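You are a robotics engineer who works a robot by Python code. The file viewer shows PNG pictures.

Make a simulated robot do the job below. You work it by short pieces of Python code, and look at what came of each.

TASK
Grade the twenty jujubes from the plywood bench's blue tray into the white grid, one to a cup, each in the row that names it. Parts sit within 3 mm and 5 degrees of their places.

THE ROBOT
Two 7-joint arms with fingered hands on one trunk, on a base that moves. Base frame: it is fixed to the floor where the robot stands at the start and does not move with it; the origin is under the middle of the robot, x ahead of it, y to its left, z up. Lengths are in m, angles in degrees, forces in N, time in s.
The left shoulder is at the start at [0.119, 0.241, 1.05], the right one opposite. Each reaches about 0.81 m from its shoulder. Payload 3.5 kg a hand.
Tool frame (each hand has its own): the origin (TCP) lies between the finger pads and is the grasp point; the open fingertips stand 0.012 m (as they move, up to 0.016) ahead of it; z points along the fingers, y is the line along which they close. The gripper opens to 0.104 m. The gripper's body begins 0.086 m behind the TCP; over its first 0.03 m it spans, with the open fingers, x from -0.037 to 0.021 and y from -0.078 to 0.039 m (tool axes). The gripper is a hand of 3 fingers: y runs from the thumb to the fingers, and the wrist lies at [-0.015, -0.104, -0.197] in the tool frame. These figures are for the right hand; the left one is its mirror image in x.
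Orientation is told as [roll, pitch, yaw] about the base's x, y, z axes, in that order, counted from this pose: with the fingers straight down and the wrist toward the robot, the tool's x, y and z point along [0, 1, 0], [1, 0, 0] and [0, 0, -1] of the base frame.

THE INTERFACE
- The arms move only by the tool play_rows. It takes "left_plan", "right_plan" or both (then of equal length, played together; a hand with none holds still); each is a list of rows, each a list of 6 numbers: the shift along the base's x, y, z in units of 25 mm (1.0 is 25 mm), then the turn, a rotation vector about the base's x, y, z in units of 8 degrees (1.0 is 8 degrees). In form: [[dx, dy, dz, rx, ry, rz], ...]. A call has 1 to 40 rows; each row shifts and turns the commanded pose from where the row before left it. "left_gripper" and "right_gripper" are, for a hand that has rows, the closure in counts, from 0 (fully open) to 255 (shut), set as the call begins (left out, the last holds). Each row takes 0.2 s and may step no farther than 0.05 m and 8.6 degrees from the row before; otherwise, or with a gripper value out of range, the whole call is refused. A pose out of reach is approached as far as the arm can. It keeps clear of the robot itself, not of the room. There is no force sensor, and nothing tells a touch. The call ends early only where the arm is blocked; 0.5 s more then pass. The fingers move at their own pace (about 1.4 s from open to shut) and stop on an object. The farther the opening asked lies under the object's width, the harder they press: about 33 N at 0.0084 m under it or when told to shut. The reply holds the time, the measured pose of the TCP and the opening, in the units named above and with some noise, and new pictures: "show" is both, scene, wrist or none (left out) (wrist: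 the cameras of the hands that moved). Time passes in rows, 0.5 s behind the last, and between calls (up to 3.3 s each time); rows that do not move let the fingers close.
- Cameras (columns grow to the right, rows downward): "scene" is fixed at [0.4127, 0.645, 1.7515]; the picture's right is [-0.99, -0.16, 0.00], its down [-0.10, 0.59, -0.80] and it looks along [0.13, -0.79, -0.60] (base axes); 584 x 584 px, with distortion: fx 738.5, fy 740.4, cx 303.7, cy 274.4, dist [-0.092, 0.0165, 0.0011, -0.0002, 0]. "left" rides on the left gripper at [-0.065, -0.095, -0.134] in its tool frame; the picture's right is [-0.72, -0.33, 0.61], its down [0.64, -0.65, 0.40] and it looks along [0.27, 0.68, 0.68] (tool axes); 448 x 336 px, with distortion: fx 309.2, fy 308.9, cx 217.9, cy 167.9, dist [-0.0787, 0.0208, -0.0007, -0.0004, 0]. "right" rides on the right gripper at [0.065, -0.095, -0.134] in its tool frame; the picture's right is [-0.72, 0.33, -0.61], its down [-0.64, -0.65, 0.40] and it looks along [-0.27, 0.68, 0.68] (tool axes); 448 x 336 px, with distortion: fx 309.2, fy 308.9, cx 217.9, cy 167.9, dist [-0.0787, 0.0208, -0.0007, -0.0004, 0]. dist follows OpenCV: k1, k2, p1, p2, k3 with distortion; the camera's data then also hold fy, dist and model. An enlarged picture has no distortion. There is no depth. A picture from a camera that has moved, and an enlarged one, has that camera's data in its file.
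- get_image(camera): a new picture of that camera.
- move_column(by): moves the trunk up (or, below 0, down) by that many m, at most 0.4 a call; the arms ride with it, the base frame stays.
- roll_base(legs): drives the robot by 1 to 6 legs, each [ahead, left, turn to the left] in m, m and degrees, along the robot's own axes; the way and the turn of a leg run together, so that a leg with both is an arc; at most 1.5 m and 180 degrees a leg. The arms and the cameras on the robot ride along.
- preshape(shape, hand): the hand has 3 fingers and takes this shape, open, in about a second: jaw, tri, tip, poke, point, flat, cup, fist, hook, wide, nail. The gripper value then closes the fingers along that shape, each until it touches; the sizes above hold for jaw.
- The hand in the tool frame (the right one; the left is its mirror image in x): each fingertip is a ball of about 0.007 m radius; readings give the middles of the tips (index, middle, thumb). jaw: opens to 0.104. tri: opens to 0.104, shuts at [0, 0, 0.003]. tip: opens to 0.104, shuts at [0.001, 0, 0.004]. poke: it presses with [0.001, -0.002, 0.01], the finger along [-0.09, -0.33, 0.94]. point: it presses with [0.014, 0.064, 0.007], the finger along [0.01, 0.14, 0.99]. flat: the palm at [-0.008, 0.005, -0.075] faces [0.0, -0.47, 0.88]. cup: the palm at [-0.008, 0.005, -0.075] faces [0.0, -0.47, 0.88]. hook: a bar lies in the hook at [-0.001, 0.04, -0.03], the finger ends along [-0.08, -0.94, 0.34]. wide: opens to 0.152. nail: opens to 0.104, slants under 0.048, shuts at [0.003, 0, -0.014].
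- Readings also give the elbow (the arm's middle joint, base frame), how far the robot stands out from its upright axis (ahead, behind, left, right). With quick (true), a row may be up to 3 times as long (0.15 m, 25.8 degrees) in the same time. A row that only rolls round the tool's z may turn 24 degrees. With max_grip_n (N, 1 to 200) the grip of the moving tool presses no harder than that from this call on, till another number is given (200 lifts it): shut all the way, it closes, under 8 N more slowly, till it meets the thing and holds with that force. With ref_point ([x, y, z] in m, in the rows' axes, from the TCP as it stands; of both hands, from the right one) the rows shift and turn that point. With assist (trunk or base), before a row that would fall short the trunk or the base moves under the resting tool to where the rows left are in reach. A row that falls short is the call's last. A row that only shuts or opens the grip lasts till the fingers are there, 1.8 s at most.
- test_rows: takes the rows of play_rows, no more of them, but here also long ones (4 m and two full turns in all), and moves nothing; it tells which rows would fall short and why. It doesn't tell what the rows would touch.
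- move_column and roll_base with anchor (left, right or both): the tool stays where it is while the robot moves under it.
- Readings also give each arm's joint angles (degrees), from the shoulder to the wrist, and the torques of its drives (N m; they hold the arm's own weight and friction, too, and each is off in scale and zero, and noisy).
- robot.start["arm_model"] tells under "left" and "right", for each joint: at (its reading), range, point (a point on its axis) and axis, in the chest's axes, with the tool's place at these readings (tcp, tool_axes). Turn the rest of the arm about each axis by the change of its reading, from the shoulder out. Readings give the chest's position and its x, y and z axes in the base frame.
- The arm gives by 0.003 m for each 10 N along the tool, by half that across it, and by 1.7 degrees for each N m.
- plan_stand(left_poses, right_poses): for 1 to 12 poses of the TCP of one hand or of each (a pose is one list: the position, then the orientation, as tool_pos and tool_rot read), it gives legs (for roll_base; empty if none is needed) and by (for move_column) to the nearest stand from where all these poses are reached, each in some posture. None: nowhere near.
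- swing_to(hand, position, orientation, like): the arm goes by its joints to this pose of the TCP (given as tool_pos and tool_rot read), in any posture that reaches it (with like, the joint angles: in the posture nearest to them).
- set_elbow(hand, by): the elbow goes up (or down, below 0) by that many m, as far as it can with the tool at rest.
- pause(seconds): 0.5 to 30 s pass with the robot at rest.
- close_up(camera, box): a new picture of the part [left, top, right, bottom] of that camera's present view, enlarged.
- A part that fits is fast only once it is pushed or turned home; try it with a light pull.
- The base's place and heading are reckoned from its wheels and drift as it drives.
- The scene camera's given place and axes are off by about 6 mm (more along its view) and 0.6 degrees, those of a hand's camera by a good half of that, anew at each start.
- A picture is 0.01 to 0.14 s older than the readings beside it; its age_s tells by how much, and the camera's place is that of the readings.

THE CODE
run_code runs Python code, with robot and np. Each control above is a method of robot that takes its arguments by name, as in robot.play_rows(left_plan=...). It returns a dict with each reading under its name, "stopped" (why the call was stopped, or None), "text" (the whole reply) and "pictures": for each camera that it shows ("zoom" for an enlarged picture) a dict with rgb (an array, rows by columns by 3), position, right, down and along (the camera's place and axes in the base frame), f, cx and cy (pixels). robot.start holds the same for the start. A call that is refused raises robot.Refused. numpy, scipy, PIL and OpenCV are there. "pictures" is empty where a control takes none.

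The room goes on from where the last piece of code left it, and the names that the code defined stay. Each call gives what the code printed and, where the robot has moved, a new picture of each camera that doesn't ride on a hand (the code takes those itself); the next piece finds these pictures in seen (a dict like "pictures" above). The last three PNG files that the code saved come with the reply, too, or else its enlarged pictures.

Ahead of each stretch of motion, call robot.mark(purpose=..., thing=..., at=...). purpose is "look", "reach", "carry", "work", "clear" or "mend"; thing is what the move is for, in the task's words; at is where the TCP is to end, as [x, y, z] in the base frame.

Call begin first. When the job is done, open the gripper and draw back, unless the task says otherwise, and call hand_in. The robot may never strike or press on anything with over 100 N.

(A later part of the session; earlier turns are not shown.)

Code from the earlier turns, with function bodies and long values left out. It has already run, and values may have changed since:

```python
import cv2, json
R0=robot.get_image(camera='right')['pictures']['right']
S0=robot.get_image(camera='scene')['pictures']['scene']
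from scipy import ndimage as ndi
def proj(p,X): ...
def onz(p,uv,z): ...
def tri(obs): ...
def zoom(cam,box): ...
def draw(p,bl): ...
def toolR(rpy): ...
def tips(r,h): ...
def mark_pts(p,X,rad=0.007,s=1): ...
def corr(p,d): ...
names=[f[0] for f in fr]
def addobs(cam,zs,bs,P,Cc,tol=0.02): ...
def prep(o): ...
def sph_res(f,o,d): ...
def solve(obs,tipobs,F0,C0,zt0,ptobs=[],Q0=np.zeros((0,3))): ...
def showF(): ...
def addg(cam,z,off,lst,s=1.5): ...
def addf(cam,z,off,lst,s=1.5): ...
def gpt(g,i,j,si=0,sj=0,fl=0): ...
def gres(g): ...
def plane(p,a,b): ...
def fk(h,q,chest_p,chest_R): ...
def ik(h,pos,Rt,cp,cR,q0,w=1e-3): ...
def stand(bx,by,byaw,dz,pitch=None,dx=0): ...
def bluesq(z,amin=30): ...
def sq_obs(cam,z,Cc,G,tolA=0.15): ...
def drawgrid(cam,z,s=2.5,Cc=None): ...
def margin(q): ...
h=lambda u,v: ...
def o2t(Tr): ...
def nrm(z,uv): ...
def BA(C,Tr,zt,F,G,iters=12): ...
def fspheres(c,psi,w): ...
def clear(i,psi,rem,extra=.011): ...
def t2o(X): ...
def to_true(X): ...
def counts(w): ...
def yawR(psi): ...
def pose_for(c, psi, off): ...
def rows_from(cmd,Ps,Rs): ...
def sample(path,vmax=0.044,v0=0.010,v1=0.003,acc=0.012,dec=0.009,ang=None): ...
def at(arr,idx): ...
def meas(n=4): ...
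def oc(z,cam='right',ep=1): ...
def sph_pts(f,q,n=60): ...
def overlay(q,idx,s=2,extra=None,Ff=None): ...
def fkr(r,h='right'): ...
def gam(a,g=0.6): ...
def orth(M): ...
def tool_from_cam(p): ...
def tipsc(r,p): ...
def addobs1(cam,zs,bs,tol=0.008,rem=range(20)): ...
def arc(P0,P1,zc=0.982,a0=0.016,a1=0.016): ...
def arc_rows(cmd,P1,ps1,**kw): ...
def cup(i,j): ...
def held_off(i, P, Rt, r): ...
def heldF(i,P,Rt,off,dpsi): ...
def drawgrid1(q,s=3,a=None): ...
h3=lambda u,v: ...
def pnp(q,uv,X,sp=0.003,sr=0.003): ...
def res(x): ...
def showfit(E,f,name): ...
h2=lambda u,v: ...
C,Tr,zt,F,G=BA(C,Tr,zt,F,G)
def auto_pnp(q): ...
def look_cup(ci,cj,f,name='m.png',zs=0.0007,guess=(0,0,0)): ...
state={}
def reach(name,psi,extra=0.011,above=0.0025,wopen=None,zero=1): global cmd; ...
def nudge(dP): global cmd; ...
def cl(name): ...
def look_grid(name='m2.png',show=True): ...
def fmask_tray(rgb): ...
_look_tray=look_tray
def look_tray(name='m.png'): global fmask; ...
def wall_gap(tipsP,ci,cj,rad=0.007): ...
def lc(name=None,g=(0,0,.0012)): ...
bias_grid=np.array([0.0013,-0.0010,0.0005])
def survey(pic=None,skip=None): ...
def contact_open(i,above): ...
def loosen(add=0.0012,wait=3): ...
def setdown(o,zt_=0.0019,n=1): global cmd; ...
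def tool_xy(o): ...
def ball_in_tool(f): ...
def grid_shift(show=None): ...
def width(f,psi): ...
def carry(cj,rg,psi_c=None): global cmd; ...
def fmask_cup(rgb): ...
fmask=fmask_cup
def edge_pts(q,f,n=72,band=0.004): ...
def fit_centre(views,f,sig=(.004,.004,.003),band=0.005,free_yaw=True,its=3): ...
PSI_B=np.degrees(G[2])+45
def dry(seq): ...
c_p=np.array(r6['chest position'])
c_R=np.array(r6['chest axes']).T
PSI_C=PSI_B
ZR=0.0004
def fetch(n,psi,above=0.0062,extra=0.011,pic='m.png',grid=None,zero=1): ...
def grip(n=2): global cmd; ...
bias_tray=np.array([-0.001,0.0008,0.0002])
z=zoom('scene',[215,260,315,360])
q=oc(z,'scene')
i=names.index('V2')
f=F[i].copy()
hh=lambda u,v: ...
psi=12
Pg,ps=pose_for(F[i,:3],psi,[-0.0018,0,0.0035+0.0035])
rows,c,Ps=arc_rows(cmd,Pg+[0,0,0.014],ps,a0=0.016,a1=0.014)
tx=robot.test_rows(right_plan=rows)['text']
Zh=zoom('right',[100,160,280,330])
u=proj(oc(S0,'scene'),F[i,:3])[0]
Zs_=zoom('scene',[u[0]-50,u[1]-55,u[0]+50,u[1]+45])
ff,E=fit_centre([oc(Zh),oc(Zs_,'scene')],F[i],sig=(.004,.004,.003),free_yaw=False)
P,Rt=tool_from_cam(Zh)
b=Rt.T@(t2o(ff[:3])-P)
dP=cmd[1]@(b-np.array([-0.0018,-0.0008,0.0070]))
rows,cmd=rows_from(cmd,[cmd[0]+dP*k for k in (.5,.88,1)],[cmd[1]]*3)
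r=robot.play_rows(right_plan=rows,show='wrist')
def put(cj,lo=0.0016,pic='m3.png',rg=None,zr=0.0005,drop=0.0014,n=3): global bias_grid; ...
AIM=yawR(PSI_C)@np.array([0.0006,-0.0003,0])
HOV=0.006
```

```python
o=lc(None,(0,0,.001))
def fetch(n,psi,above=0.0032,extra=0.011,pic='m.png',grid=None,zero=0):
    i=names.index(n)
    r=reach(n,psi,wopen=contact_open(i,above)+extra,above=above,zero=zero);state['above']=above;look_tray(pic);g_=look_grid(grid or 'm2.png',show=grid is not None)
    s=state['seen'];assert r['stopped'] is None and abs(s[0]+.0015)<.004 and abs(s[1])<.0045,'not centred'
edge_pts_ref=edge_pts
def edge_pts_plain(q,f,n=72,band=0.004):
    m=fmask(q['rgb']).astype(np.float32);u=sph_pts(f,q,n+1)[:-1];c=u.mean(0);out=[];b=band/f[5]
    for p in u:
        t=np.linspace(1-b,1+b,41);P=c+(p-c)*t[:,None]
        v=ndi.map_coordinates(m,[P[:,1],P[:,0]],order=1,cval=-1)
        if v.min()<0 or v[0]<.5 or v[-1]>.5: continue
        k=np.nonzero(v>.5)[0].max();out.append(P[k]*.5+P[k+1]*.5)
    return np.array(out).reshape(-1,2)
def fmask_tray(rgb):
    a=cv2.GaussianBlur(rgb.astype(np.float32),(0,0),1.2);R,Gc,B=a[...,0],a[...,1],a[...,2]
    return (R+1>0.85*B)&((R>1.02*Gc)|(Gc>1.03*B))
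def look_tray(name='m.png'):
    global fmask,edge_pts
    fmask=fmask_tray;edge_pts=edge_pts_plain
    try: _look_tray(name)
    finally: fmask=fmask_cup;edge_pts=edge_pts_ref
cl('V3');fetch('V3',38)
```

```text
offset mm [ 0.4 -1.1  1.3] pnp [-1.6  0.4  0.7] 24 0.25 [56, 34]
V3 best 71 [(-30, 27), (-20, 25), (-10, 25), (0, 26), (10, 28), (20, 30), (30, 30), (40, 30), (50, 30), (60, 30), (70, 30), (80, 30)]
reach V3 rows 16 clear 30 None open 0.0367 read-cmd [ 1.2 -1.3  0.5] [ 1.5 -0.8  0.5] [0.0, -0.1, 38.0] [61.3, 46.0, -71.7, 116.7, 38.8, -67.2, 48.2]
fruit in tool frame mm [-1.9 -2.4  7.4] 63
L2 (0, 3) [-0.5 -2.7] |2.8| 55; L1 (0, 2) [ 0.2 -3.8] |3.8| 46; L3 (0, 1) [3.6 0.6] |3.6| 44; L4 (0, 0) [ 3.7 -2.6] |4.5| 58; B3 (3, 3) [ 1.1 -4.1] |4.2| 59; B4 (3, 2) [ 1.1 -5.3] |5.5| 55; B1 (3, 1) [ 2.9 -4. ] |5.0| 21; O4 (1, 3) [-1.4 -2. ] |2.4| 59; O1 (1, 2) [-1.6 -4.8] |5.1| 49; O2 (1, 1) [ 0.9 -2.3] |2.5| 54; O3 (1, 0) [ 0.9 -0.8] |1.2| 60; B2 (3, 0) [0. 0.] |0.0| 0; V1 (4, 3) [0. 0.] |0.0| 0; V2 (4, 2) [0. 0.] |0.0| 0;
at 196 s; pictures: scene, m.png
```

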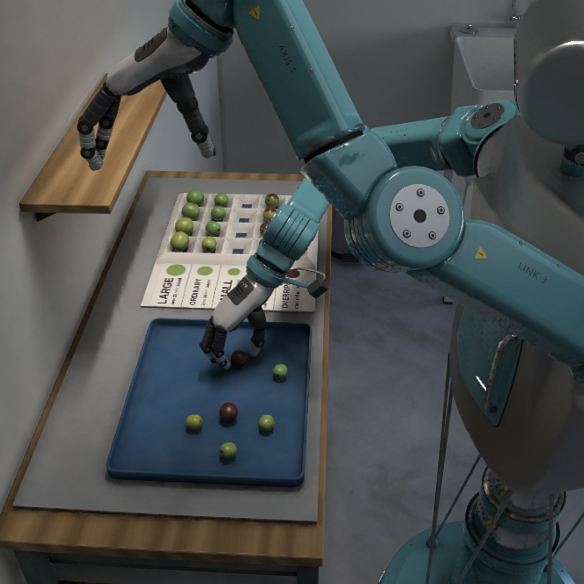

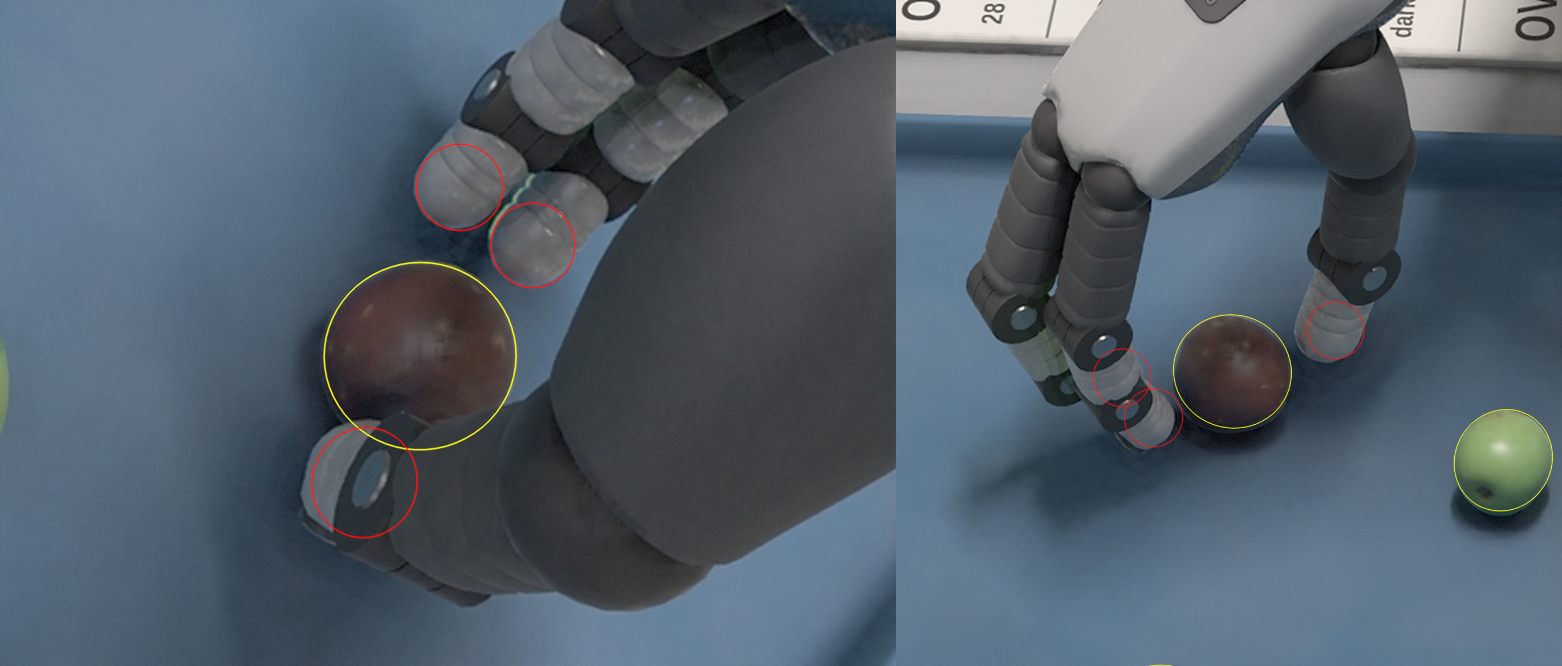

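```python
put(1,zr=0.0009);cl('V4');g_=look_grid(show=False)
```

```text
grip 0.0232 expected 0.0214 [[0.0063, 0.0167, 0.0036], [-0.0109, 0.0185, 0.0038], [0.0006, -0.0213, 0.0031]]
carry V3 (4, 1) rows 14 None grip 0.0214 off [-1.8 -0.9  7.2] read-cmd [-1.5 -2.5 -1. ] [61.1, 102.9, -84.7, 102.5, 129.4, -35.1, -63.1]
offset mm [-1.  -1.5  3.9] pnp [0.3 0.8 0.2] 22 0.18 [47, 31]
offset mm [-0.3  0.3  1.6] pnp [-1.6 -0.2  2.1] 26 0.23 [44, 37]
loosen 0.0266 0.0247 [[0.0059, 0.02, 0.004], [-0.0114, 0.0204, 0.0045], [0.0011, -0.0218, 0.0027]]
offset mm [ 0.2 -0.3  0.7] pnp [-1.6 -0.2  2. ] 24 0.37 [46, 50]
V4 best 9 [(-30, 18), (-20, 15), (-10, 11), (0, 8), (10, 6), (20, 6), (30, 8), (40, 6), (50, 5), (60, 6), (70, 9), (80, 12)]
L2 (0, 3) [-0.6 -2.7] |2.7| 55; L1 (0, 2) [ 0.2 -3.7] |3.7| 46; L3 (0, 1) [3.7 0.5] |3.7| 44; L4 (0, 0) [ 3.7 -2.6] |4.5| 58; B3 (3, 3) [ 1.7 -4.7] |5.0| 55; B4 (3, 2) [ 0.8 -3.6] |3.7| 26; B1 (3, 1) [ 2.8 -3.7] |4.6| 52; O4 (1, 3) [-1.5 -1.9] |2.4| 58; O1 (1, 2) [-1.6 -4.8] |5.1| 49; O2 (1, 1) [ 1.  -2.3] |2.4| 54; O3 (1, 0) [ 1.  -0.8] |1.3| 59; B2 (3, 0) [-0.6 -4.8] |4.8| 61; V1 (4, 3) [ 2.3 -1.9] |3.0| 19; V2 (4, 2) [ 0.3 -2.3] |2.4| 44; V3 (4, 1) [ 0.1 -1.1] |1.1| 47;
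at 202 s; pictures: scene, m2.png, m3.png
```

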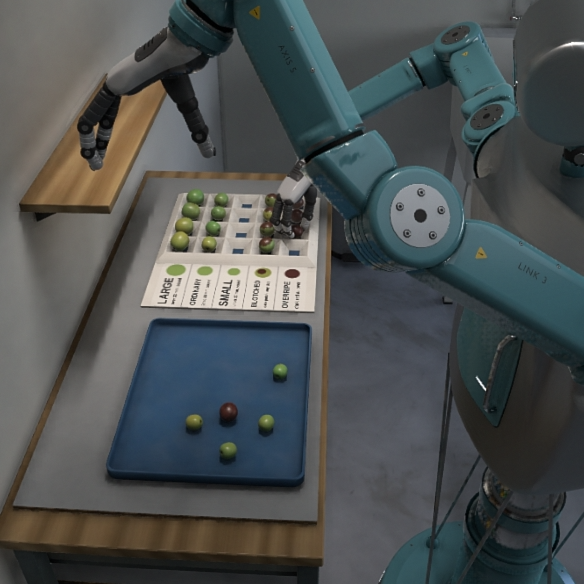

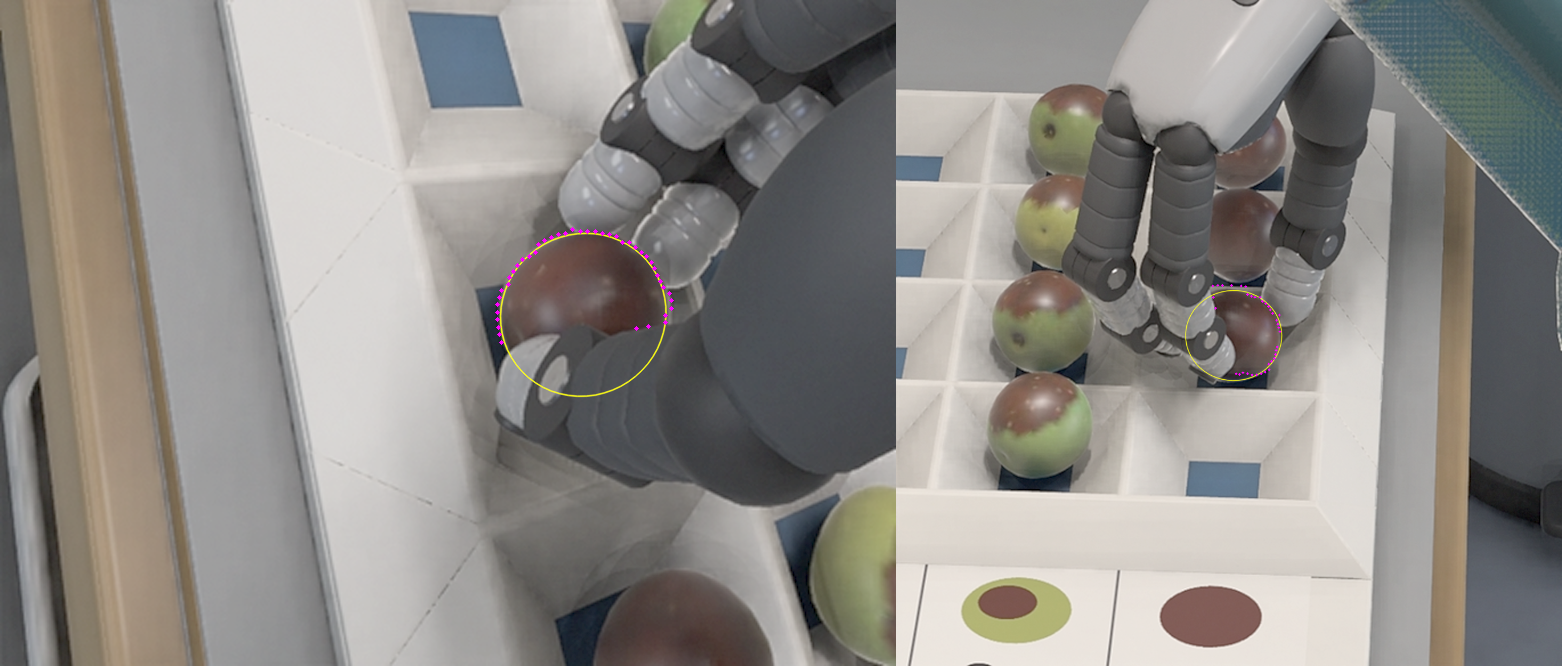

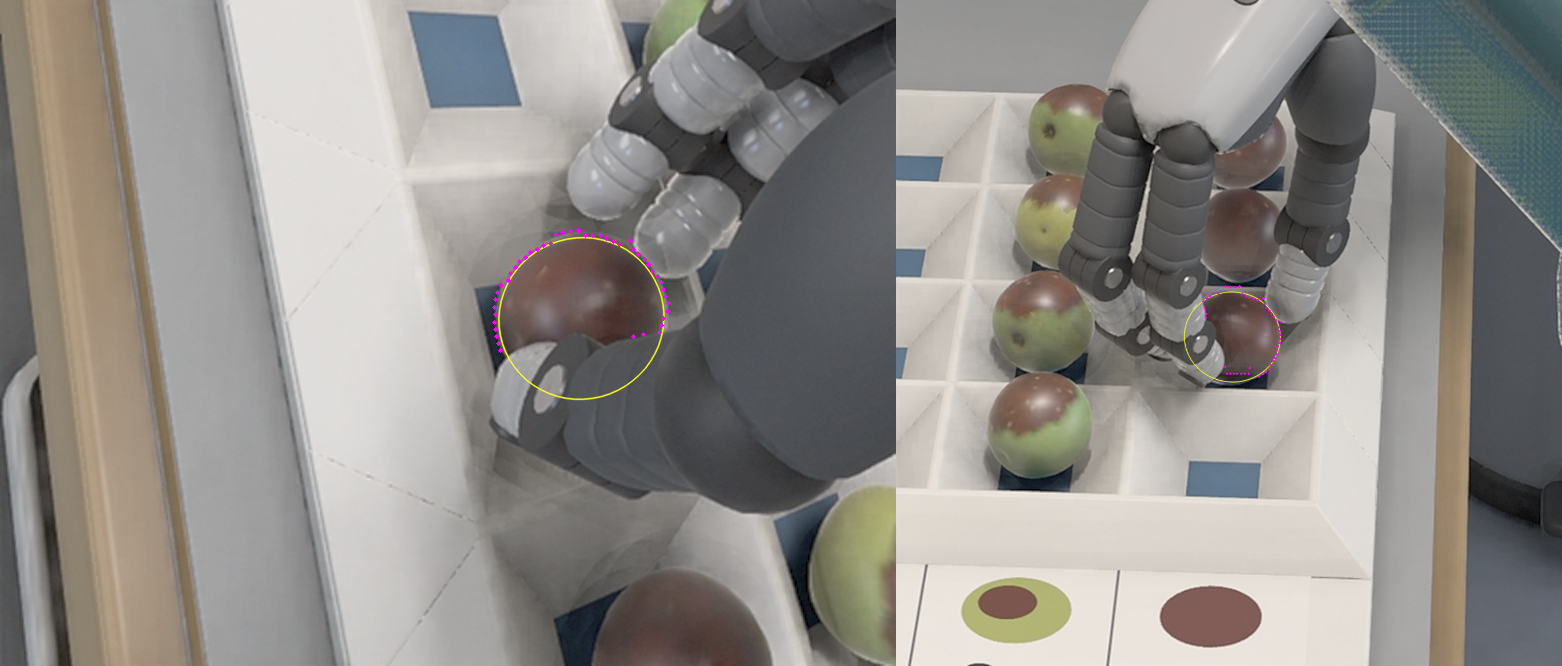

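```python
bias_grid[2]=0.0012
fetch('V4',31);put(0,zr=0.0009)
for n in ('S1','S2','S3','S4'): cl(n)
```

```text
reach V4 rows 17 clear 9 None open 0.0341 read-cmd [-0.7 -1.9  1.5] [-1.2 -0.1  0.9] [-0.2, -0.2, 31.1] [64.9, 22.5, -75.5, 103.8, 30.2, -79.1, 60.7]
fruit in tool frame mm [-2.3 -0.7  7.8] 69
L2 (0, 3) [-0.6 -2.7] |2.8| 55; L1 (0, 2) [ 0.2 -3.7] |3.7| 46; L3 (0, 1) [3.8 0.3] |3.8| 44; L4 (0, 0) [ 3.7 -2.5] |4.5| 58; B3 (3, 3) [ 1.1 -3.7] |3.8| 59; B4 (3, 2) [ 0.8 -4.8] |4.9| 48; B1 (3, 1) [ 2.6 -4.1] |4.9| 47; O4 (1, 3) [-1.4 -2.2] |2.6| 58; O1 (1, 2) [-1.6 -4.8] |5.1| 50; O2 (1, 1) [ 1.  -2.3] |2.5| 54; O3 (1, 0) [ 0.9 -0.9] |1.3| 61; B2 (3, 0) [-0.6 -4.7] |4.7| 61; V1 (4, 3) [0. 0.] |0.0| 0; V2 (4, 2) [0. 0.] |0.0| 0; V3 (4, 1) [0. 0.] |0.0| 0; 
grip 0.0211 expected 0.0214 [[0.0066, 0.0163, 0.0042], [-0.0112, 0.0193, 0.0041], [-0.0001, -0.0193, 0.0028]]
carry V4 (4, 0) rows 16 None grip 0.0201 off [-2.1  0.2  7.6] read-cmd [ 2.5 -1.2  0.8] [53.9, 101.2, -77.2, 112.0, 114.9, -29.1, -44.4]
offset mm [ 1.6 -1.   6.6] pnp [-1.5  0.1 -0.2] 11 0.11 [44, 26]
offset mm [-0.7  0.2  1.9] pnp [-1.1  0.5 -0.7] 11 0.26 [43, 32]
loosen 0.0266 0.0243 [[0.0064, 0.0203, 0.0044], [-0.0104, 0.0195, 0.0046], [0.0003, -0.022, 0.0029]]
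offset mm [-1.6 -0.1  2. ] pnp [-1.6  0.8 -0. ] 11 0.18 [50, 42]
S1 best -16 [(-30, 30), (-20, 30), (-10, 30), (0, 30), (10, 30), (20, 30), (30, 30), (40, 30), (50, 30), (60, 30), (70, 30), (80, 30)]
S2 best 89 [(-30, 28), (-20, 30), (-10, 30), (0, 30), (10, 30), (20, 30), (30, 30), (40, 30), (50, 30), (60, 30), (70, 30), (80, 30)]
S3 best -9 [(-30, 30), (-20, 30), (-10, 30), (0, 30), (10, 30), (20, 29), (30, 26), (40, 25), (50, 26), (60, 25), (70, 25), (80, 26)]
S4 best -51 [(-30, 27), (-20, 26), (-10, 27), (0, 30), (10, 30), (20, 30), (30, 30), (40, 27), (50, 26), (60, 26), (70, 27), (80, 30)]
at 213 s; pictures: scene, m.png, m2.png, m3.png
```

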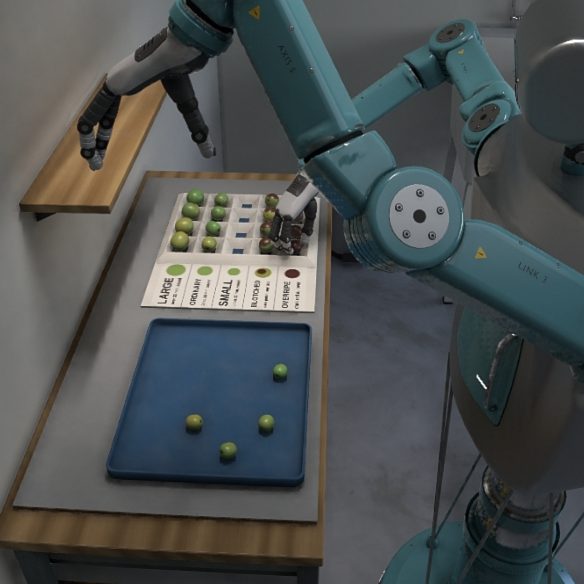

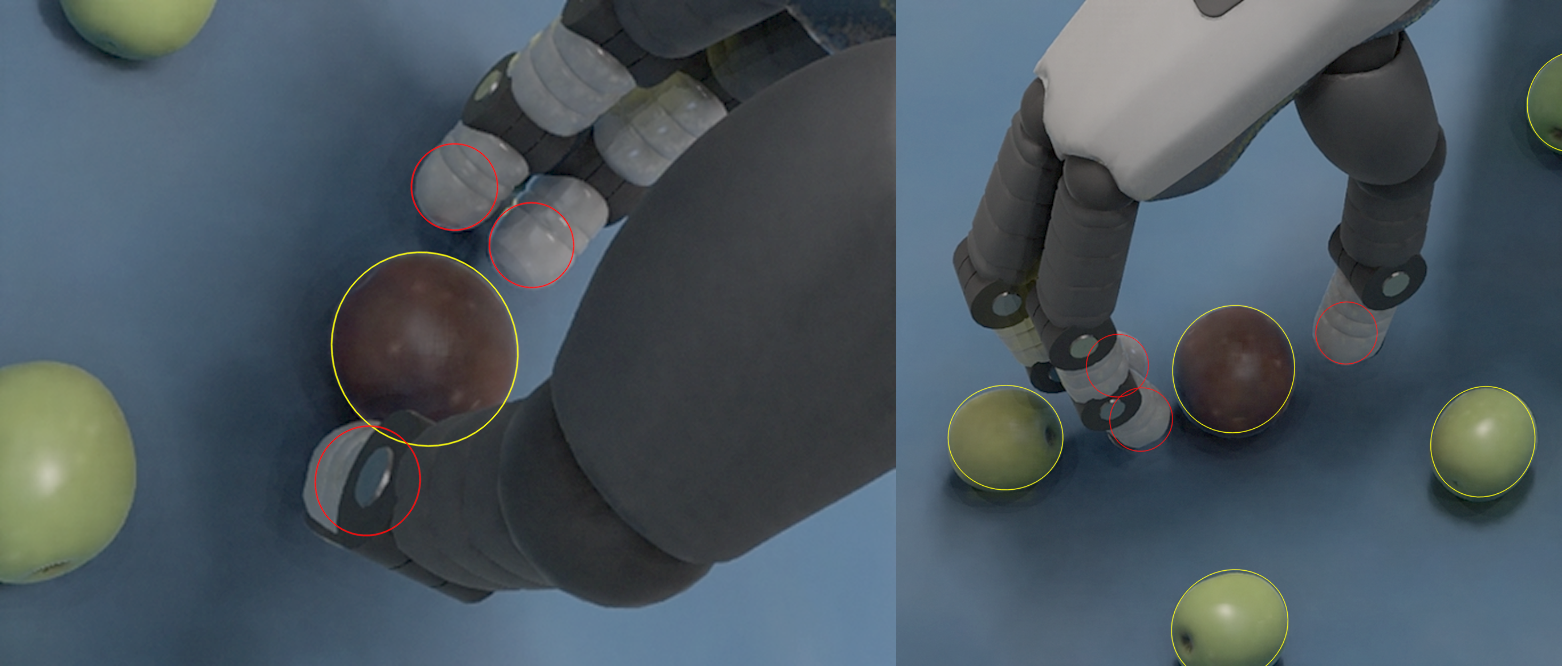

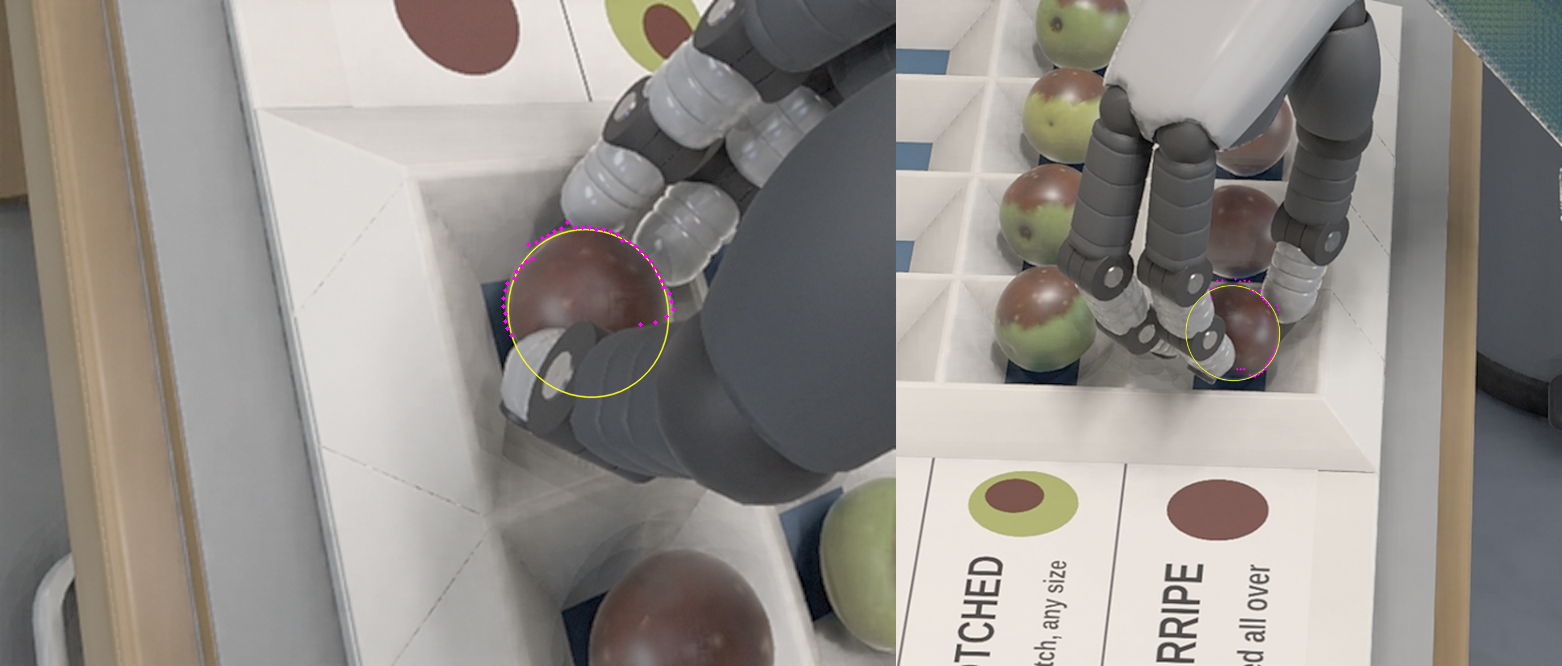

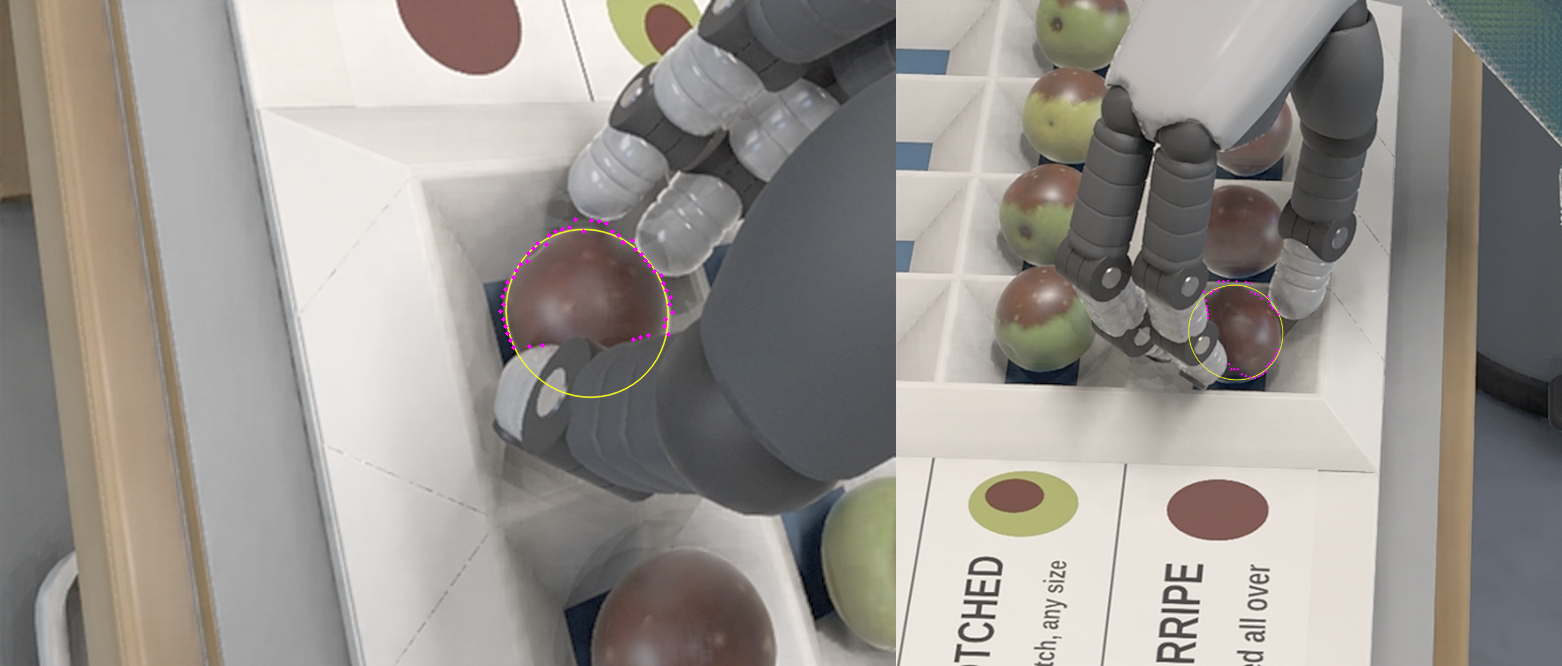

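```python
i=names.index('S1')
for cj in (3,2,1):
    dry([(t2o(F[i,:3])+[0,0,.007],40),(t2o(cup(2,cj))+[0,0,.022],PSI_B)])
    q_,e,pts=ik('right',t2o(cup(2,cj))+[0,0,.025],yawR(PSI_B),c_p,c_R,np.array([60,90,-85,70,140,-50,-80.]),w=0.05);print(np.round(q_),e)
```

```text
31 every row is in reach
right fingertips at the last pose, as now bent (base frame): [[0.743, -0.663, 0.911], [0.757, -0.673, 0.912], [0.722, -0.699, 0.913]]
[ 70.  73. -81.  39. 136. -67. -85.] 0.00030791399911280046
30 every row is in reach
right fingertips at the last pose, as now bent (base frame): [[0.738, -0.607, 0.911], [0.751, -0.617, 0.912], [0.716, -0.643, 0.913]]
[ 69.  80. -81.  62. 132. -55. -73.] 5.403852621855942e-05
29 every row is in reach
right fingertips at the last pose, as now bent (base frame): [[0.732, -0.551, 0.911], [0.745, -0.562, 0.912], [0.71, -0.588, 0.913]]
[ 69.  82. -82.  76. 124. -47. -60.] 7.47761231721742e-05
at 213 s; pictures: scene
```

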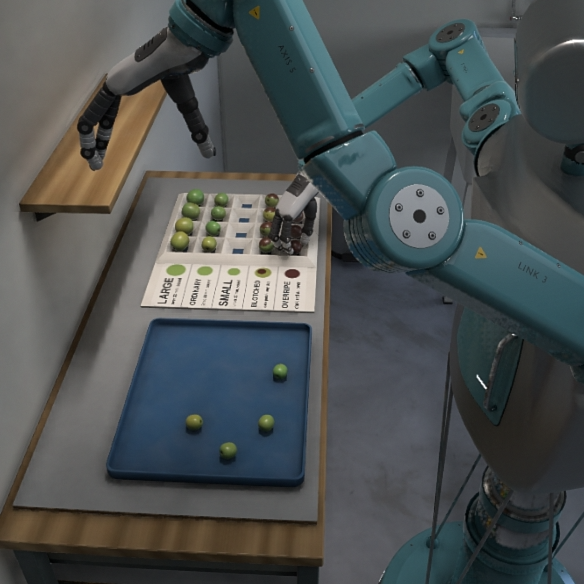

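```python
HOV=0.007
fetch('S1',45,above=0.0026);put(3,zr=0.0005,drop=0.0025)
```

```text
reach S1 rows 14 clear 30 None open 0.0278 read-cmd [ 0.3 -0.2  2.3] [0.1 0.1 2.7] [-0.2, 0.2, 45.0] [56.3, 44.7, -72.0, 127.8, 33.8, -72.4, 49.4]
fruit in tool frame mm [-3.5 -0.1  9. ] 64
L2 (0, 3) [-0.6 -2.7] |2.7| 55; L1 (0, 2) [ 0.2 -3.7] |3.7| 46; L3 (0, 1) [3.6 0.6] |3.6| 44; L4 (0, 0) [ 3.7 -2.5] |4.5| 58; B3 (3, 3) [ 1.1 -4.2] |4.3| 60; B4 (3, 2) [ 0.8 -4.8] |4.9| 48; B1 (3, 1) [ 2.7 -4.1] |4.9| 48; O4 (1, 3) [-1.4 -2.2] |2.6| 58; O1 (1, 2) [-1.6 -4.7] |5.0| 50; O2 (1, 1) [ 1.  -2.3] |2.5| 54; O3 (1, 0) [ 0.9 -0.9] |1.2| 59; B2 (3, 0) [-0.6 -4.7] |4.8| 61; V1 (4, 3) [ 3.2 -0.7] |3.3| 61; V2 (4, 2) [ 0.8 -2.7] |2.8| 53; V3 (4, 1) [ 0.4 -0.4] |0.6| 57; V4 (4, 0) [ 0.4 -2.5] |2.5| 65; 
shift [-1.2  0.5  2. ]
grip 0.0177 expected 0.0173 [[0.0059, 0.0151, 0.0044], [-0.0099, 0.0169, 0.0048], [0.0005, -0.0155, 0.0027]]
carry S1 (2, 3) rows 17 None grip 0.0176 off [-1.6  1.3  5.9] read-cmd [ 2.7 -1.5 -1.7] [56.3, 72.2, -56.2, 40.2, 123.4, -69.1, -81.7]
offset mm [ 2.2 -1.8  6.3] pnp [-1.8  1.2  0.1] 16 0.33 [47, 42]
offset mm [-1.6 -0.5  2.7] pnp [-0.4  0.5  0.2] 14 0.48 [46, 41]
loosen 0.0225 0.0226 [[0.0054, 0.0175, 0.0043], [-0.0108, 0.0188, 0.0043], [-0.0006, -0.0199, 0.0032]]
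offset mm [-0.3 -0.7  0.8] pnp [-0.4  0.6  0.2] 16 0.35 [56, 41]
at 224 s; pictures: scene, m.png, m2.png, m3.png
```

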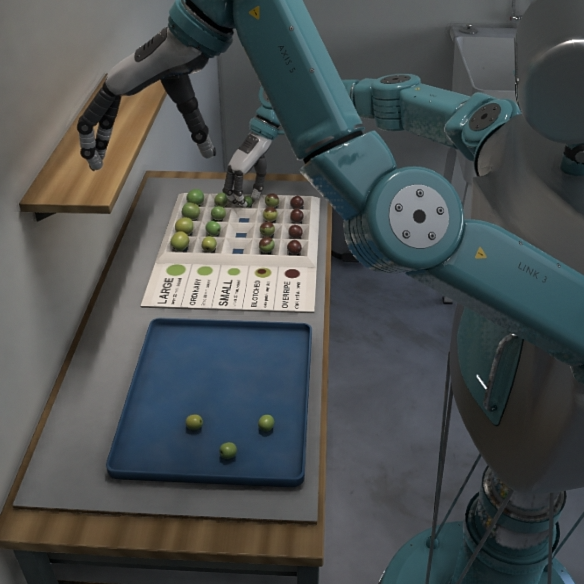

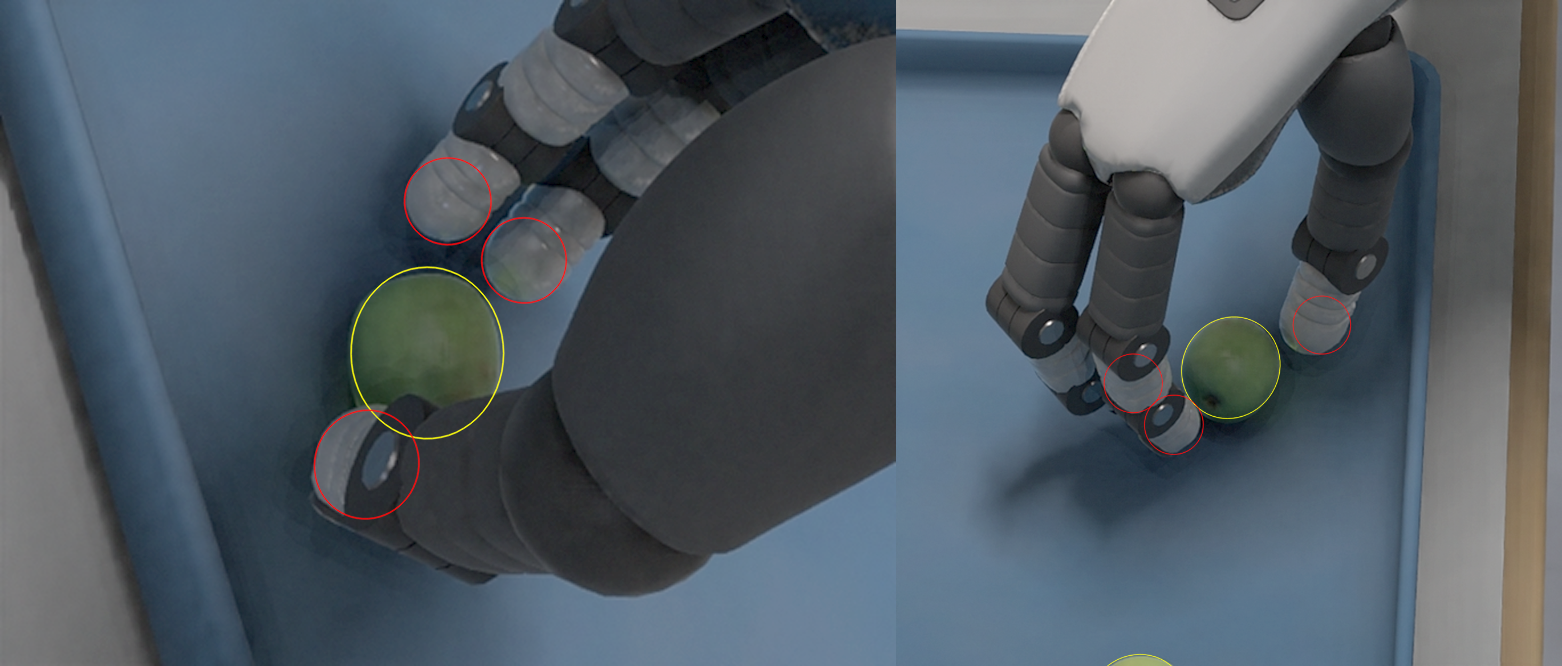

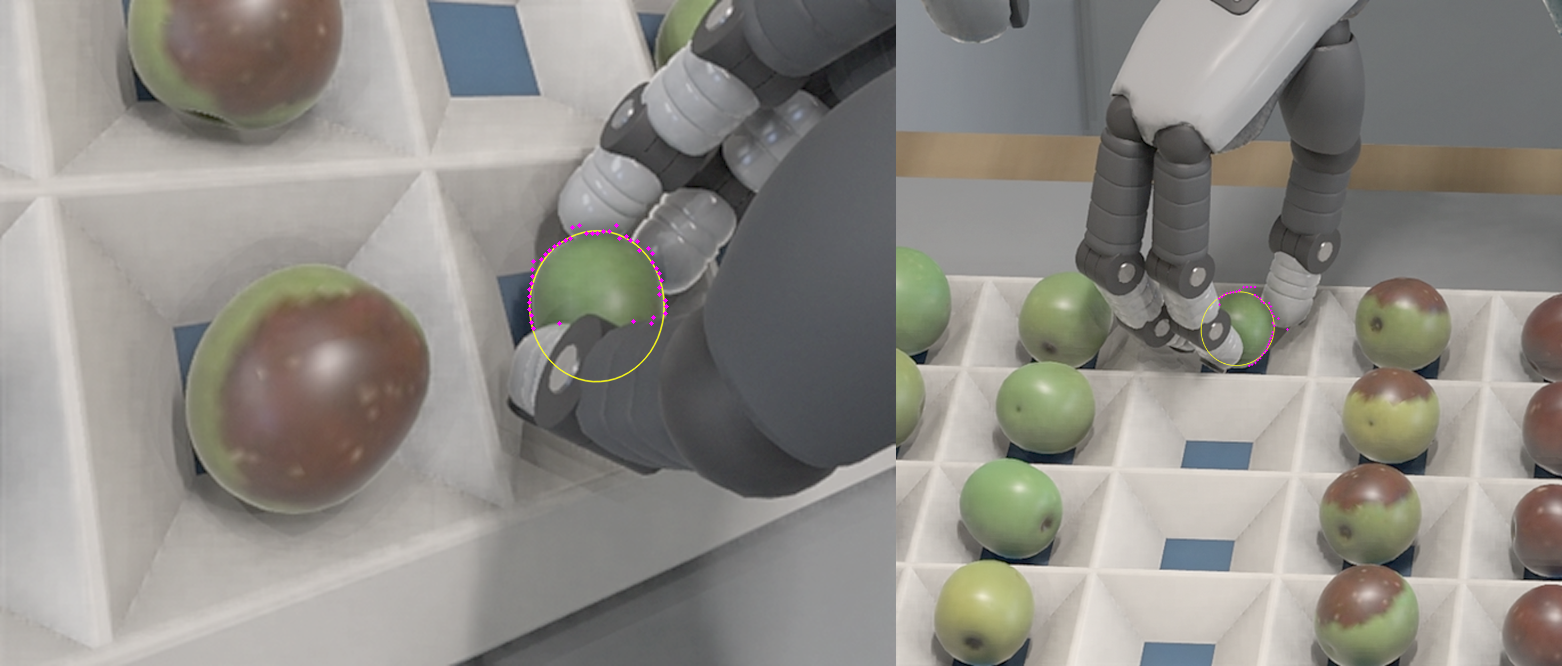

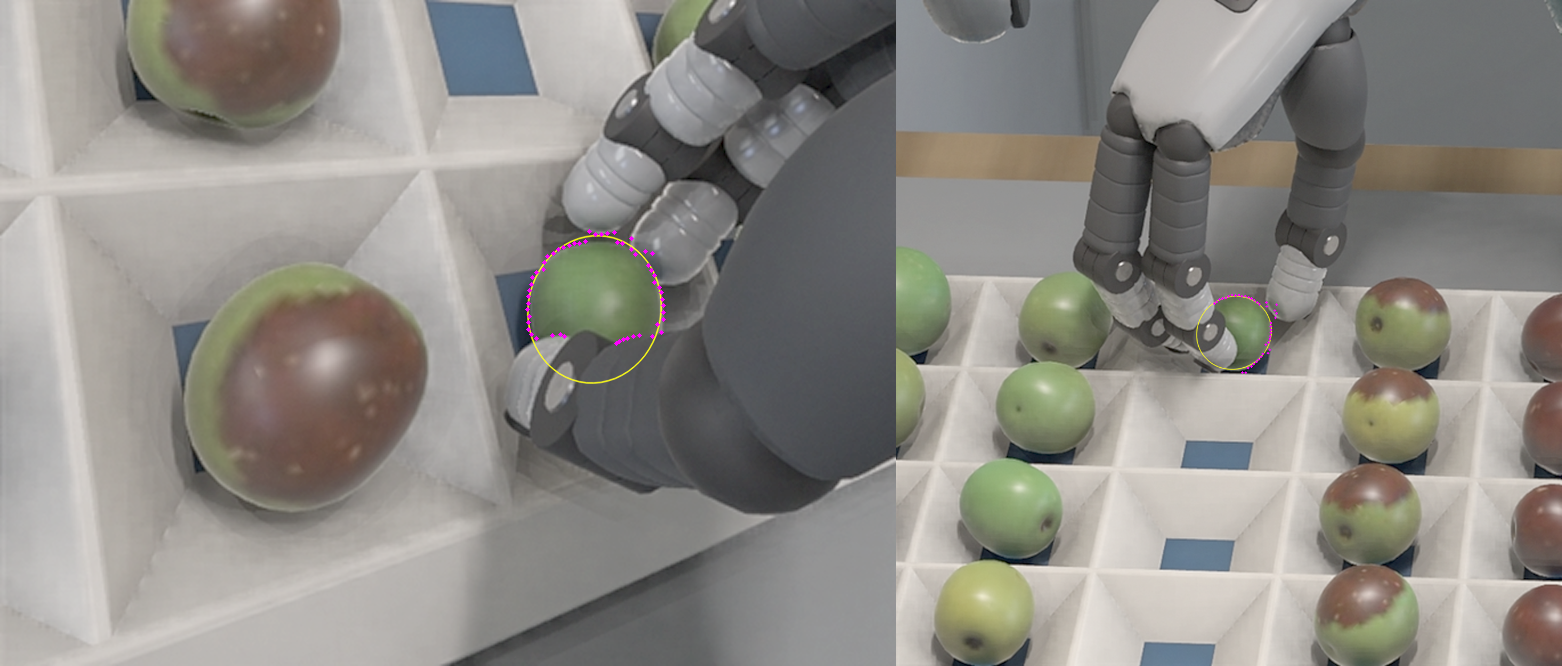

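```python
import inspect
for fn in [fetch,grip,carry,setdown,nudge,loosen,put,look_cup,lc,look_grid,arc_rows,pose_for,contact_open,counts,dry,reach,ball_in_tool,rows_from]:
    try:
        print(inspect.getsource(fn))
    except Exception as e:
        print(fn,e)
print(state.keys(), cmd, bias_tray, bias_grid, AIM, HOV, ZR)
```

```text
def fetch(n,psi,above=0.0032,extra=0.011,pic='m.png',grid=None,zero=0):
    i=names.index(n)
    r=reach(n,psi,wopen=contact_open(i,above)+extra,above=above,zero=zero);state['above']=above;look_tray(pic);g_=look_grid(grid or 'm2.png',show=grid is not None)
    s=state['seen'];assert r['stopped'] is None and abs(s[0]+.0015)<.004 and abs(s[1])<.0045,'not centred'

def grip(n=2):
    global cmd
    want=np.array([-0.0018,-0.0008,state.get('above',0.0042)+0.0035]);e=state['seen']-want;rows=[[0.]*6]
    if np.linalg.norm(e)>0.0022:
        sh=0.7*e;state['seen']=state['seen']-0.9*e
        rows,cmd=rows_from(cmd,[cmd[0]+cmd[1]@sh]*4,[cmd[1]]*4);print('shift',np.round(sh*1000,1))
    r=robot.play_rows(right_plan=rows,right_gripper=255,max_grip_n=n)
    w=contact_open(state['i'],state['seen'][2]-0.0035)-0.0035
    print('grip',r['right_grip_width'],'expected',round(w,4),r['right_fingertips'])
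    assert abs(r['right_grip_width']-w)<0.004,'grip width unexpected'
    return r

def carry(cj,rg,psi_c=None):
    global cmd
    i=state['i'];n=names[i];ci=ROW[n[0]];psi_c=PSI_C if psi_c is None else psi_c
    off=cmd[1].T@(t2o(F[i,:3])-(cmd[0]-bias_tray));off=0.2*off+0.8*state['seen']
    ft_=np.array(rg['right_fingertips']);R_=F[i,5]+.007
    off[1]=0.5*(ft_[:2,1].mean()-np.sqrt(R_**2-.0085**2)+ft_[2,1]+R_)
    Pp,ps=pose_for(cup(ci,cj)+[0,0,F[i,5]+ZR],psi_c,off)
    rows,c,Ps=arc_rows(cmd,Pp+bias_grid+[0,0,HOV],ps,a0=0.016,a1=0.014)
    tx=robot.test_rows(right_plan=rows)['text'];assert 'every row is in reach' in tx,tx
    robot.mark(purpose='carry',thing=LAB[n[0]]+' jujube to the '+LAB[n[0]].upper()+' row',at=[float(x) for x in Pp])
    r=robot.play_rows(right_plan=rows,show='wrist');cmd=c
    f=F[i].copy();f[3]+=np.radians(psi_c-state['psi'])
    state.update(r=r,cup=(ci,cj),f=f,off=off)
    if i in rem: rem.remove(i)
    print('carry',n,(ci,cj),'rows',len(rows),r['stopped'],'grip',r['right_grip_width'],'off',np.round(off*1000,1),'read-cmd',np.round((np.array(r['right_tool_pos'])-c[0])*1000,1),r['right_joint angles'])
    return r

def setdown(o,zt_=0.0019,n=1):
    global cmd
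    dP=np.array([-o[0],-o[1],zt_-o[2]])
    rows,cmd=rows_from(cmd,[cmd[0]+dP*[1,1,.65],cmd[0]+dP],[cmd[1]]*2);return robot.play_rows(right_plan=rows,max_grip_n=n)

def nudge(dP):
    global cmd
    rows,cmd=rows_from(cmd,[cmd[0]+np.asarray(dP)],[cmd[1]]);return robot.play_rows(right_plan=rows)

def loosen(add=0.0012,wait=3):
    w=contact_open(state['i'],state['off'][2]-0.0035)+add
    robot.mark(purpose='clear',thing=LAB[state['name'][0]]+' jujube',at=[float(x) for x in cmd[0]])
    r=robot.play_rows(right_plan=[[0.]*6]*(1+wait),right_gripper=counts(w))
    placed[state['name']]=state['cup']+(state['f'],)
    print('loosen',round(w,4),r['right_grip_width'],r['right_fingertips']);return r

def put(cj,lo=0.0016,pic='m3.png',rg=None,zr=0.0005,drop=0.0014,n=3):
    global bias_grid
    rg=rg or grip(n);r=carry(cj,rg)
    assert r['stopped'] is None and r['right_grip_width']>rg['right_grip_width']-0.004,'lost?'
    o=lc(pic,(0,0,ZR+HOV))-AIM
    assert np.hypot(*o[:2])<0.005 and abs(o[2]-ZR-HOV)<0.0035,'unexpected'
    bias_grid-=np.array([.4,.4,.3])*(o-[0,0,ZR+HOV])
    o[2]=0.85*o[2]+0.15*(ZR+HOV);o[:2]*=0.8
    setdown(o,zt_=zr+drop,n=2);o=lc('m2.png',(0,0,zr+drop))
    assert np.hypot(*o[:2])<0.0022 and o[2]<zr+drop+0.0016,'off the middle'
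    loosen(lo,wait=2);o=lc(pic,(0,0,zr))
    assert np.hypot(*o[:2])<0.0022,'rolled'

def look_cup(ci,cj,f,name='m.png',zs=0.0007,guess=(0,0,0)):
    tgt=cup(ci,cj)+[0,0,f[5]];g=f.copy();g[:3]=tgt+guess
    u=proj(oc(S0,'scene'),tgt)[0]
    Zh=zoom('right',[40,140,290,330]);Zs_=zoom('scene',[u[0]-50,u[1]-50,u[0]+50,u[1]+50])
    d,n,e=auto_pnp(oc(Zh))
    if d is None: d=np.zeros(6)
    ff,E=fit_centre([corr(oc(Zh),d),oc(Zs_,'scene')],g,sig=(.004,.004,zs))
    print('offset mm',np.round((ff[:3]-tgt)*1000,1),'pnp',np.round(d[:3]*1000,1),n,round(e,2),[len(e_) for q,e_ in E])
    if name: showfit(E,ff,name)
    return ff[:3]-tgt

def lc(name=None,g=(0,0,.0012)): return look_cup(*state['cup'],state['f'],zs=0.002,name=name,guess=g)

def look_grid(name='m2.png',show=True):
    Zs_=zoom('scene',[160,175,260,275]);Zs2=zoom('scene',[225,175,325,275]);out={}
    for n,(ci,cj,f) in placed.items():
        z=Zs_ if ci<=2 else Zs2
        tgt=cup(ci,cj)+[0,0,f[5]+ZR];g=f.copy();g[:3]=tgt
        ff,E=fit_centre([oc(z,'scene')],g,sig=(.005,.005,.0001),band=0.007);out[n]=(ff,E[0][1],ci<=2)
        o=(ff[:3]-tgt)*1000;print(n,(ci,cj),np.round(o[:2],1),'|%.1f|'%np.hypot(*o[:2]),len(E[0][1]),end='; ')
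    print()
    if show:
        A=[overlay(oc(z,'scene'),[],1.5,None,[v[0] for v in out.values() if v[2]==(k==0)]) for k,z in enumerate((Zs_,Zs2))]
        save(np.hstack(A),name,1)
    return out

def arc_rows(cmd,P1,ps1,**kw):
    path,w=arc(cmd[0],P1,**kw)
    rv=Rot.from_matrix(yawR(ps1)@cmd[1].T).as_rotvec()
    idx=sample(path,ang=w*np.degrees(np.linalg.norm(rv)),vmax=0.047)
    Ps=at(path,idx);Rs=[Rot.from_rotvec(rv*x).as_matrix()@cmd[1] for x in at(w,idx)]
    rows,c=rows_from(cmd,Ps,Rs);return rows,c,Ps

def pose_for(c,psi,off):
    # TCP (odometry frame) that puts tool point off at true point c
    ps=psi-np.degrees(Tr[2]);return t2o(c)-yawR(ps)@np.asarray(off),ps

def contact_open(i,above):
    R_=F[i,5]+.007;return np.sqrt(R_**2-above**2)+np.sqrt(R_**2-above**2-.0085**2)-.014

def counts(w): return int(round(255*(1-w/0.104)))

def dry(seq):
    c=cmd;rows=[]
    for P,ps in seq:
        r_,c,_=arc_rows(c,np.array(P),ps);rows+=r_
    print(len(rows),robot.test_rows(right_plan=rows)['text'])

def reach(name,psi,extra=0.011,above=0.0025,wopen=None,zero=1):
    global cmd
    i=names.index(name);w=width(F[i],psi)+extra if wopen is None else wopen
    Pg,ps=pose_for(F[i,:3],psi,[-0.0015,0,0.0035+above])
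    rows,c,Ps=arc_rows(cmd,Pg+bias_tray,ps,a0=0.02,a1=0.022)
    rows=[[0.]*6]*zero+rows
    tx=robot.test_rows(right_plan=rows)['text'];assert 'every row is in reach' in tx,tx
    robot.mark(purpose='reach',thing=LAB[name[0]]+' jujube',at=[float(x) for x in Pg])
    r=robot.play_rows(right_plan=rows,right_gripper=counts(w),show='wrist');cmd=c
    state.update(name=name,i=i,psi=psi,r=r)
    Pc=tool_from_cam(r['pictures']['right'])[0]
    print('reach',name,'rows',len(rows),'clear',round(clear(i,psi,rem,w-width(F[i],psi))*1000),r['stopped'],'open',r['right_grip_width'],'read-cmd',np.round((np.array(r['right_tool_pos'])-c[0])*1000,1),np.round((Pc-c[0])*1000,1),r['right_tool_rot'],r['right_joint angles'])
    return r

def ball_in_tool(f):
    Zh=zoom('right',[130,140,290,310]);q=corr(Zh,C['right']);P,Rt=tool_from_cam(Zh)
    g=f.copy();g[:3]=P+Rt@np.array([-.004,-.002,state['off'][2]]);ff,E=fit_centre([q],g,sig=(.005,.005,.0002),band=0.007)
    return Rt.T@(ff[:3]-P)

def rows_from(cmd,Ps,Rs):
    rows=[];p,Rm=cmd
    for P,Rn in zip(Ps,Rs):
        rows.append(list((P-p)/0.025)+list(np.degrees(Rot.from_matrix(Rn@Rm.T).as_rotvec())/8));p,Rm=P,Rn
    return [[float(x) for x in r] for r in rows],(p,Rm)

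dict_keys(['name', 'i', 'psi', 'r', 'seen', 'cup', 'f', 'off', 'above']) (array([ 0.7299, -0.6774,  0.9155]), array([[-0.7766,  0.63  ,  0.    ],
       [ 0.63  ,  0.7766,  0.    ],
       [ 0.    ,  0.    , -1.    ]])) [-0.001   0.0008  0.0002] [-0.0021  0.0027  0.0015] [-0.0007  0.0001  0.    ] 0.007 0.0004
at 224 s; pictures: none, as the robot has not moved
```

```python
fetch('S3',48,above=0.0026);put(2,zr=0.0005,drop=0.0025)
```

```text
reach S3 rows 20 clear 27 None open 0.0311 read-cmd [ 0.9 -2.9  2.8] [ 1.  -0.4  3.4] [0.0, 0.2, 47.7] [60.9, 23.7, -74.6, 111.7, 32.6, -76.1, 48.9]
fruit in tool frame mm [-1.7 -0.2  9.7] 66
L2 (0, 3) [-0.6 -2.7] |2.8| 55; L1 (0, 2) [ 0.2 -3.7] |3.7| 46; L3 (0, 1) [3.6 0.4] |3.6| 44; L4 (0, 0) [ 3.6 -2.4] |4.4| 58; B3 (3, 3) [ 1.1 -4.3] |4.4| 59; B4 (3, 2) [ 0.7 -4.8] |4.9| 49; B1 (3, 1) [ 2.6 -4.2] |5.0| 48; O4 (1, 3) [-1.4 -2.1] |2.5| 59; O1 (1, 2) [-1.7 -4.7] |5.0| 49; O2 (1, 1) [ 0.9 -2.3] |2.5| 54; O3 (1, 0) [ 0.9 -0.9] |1.2| 60; B2 (3, 0) [-0.6 -4.8] |4.8| 61; V1 (4, 3) [ 3.3 -0.6] |3.3| 61; V2 (4, 2) [ 0.6 -2.5] |2.5| 32; V3 (4, 1) [-0.6 -0.6] |0.9| 30; V4 (4, 0) [ 3.2 -2.8] |4.3| 45; S1 (2, 3) [-0.1 -0.6] |0.6| 72; 
shift [0.  0.4 2.5]
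grip 0.0135 expected 0.0171 [[0.0069, 0.0136, 0.0053], [-0.0109, 0.0154, 0.0038], [-0.0002, -0.0171, 0.0032]]
carry S3 (2, 2) rows 18 None grip 0.0138 off [-1.7 -0.3  5.9] read-cmd [-0.7 -2.8  1.3] [46.7, 79.5, -52.9, 63.9, 122.7, -57.4, -68.1]
offset mm [-2.8 -1.1  7.6] pnp [-0.1  0.2  1.4] 24 0.2 [43, 32]
offset mm [-0.8  0.5  3. ] pnp [-1.  -0.   0.9] 23 0.23 [43, 38]
loosen 0.0224 0.0233 [[0.0053, 0.0163, 0.0037], [-0.0103, 0.0192, 0.0041], [0.0003, -0.022, 0.003]]
offset mm [2.2 1.  1.5] pnp [-1.   0.5  1.1] 24 0.24 [66, 39]
Traceback (most recent call last):
  File "code85", line 1, in <module>
    fetch('S3',48,above=0.0026);put(2,zr=0.0005,drop=0.0025)
                                ~~~^^^^^^^^^^^^^^^^^^^^^^^^^
  File "code78", line 19, in put
    assert np.hypot(*o[:2])<0.0022,'rolled'
           ^^^^^^^^^^^^^^^^^^^^^^^
AssertionError: rolled
at 238 s; pictures: scene, m.png, m2.png, m3.png
```

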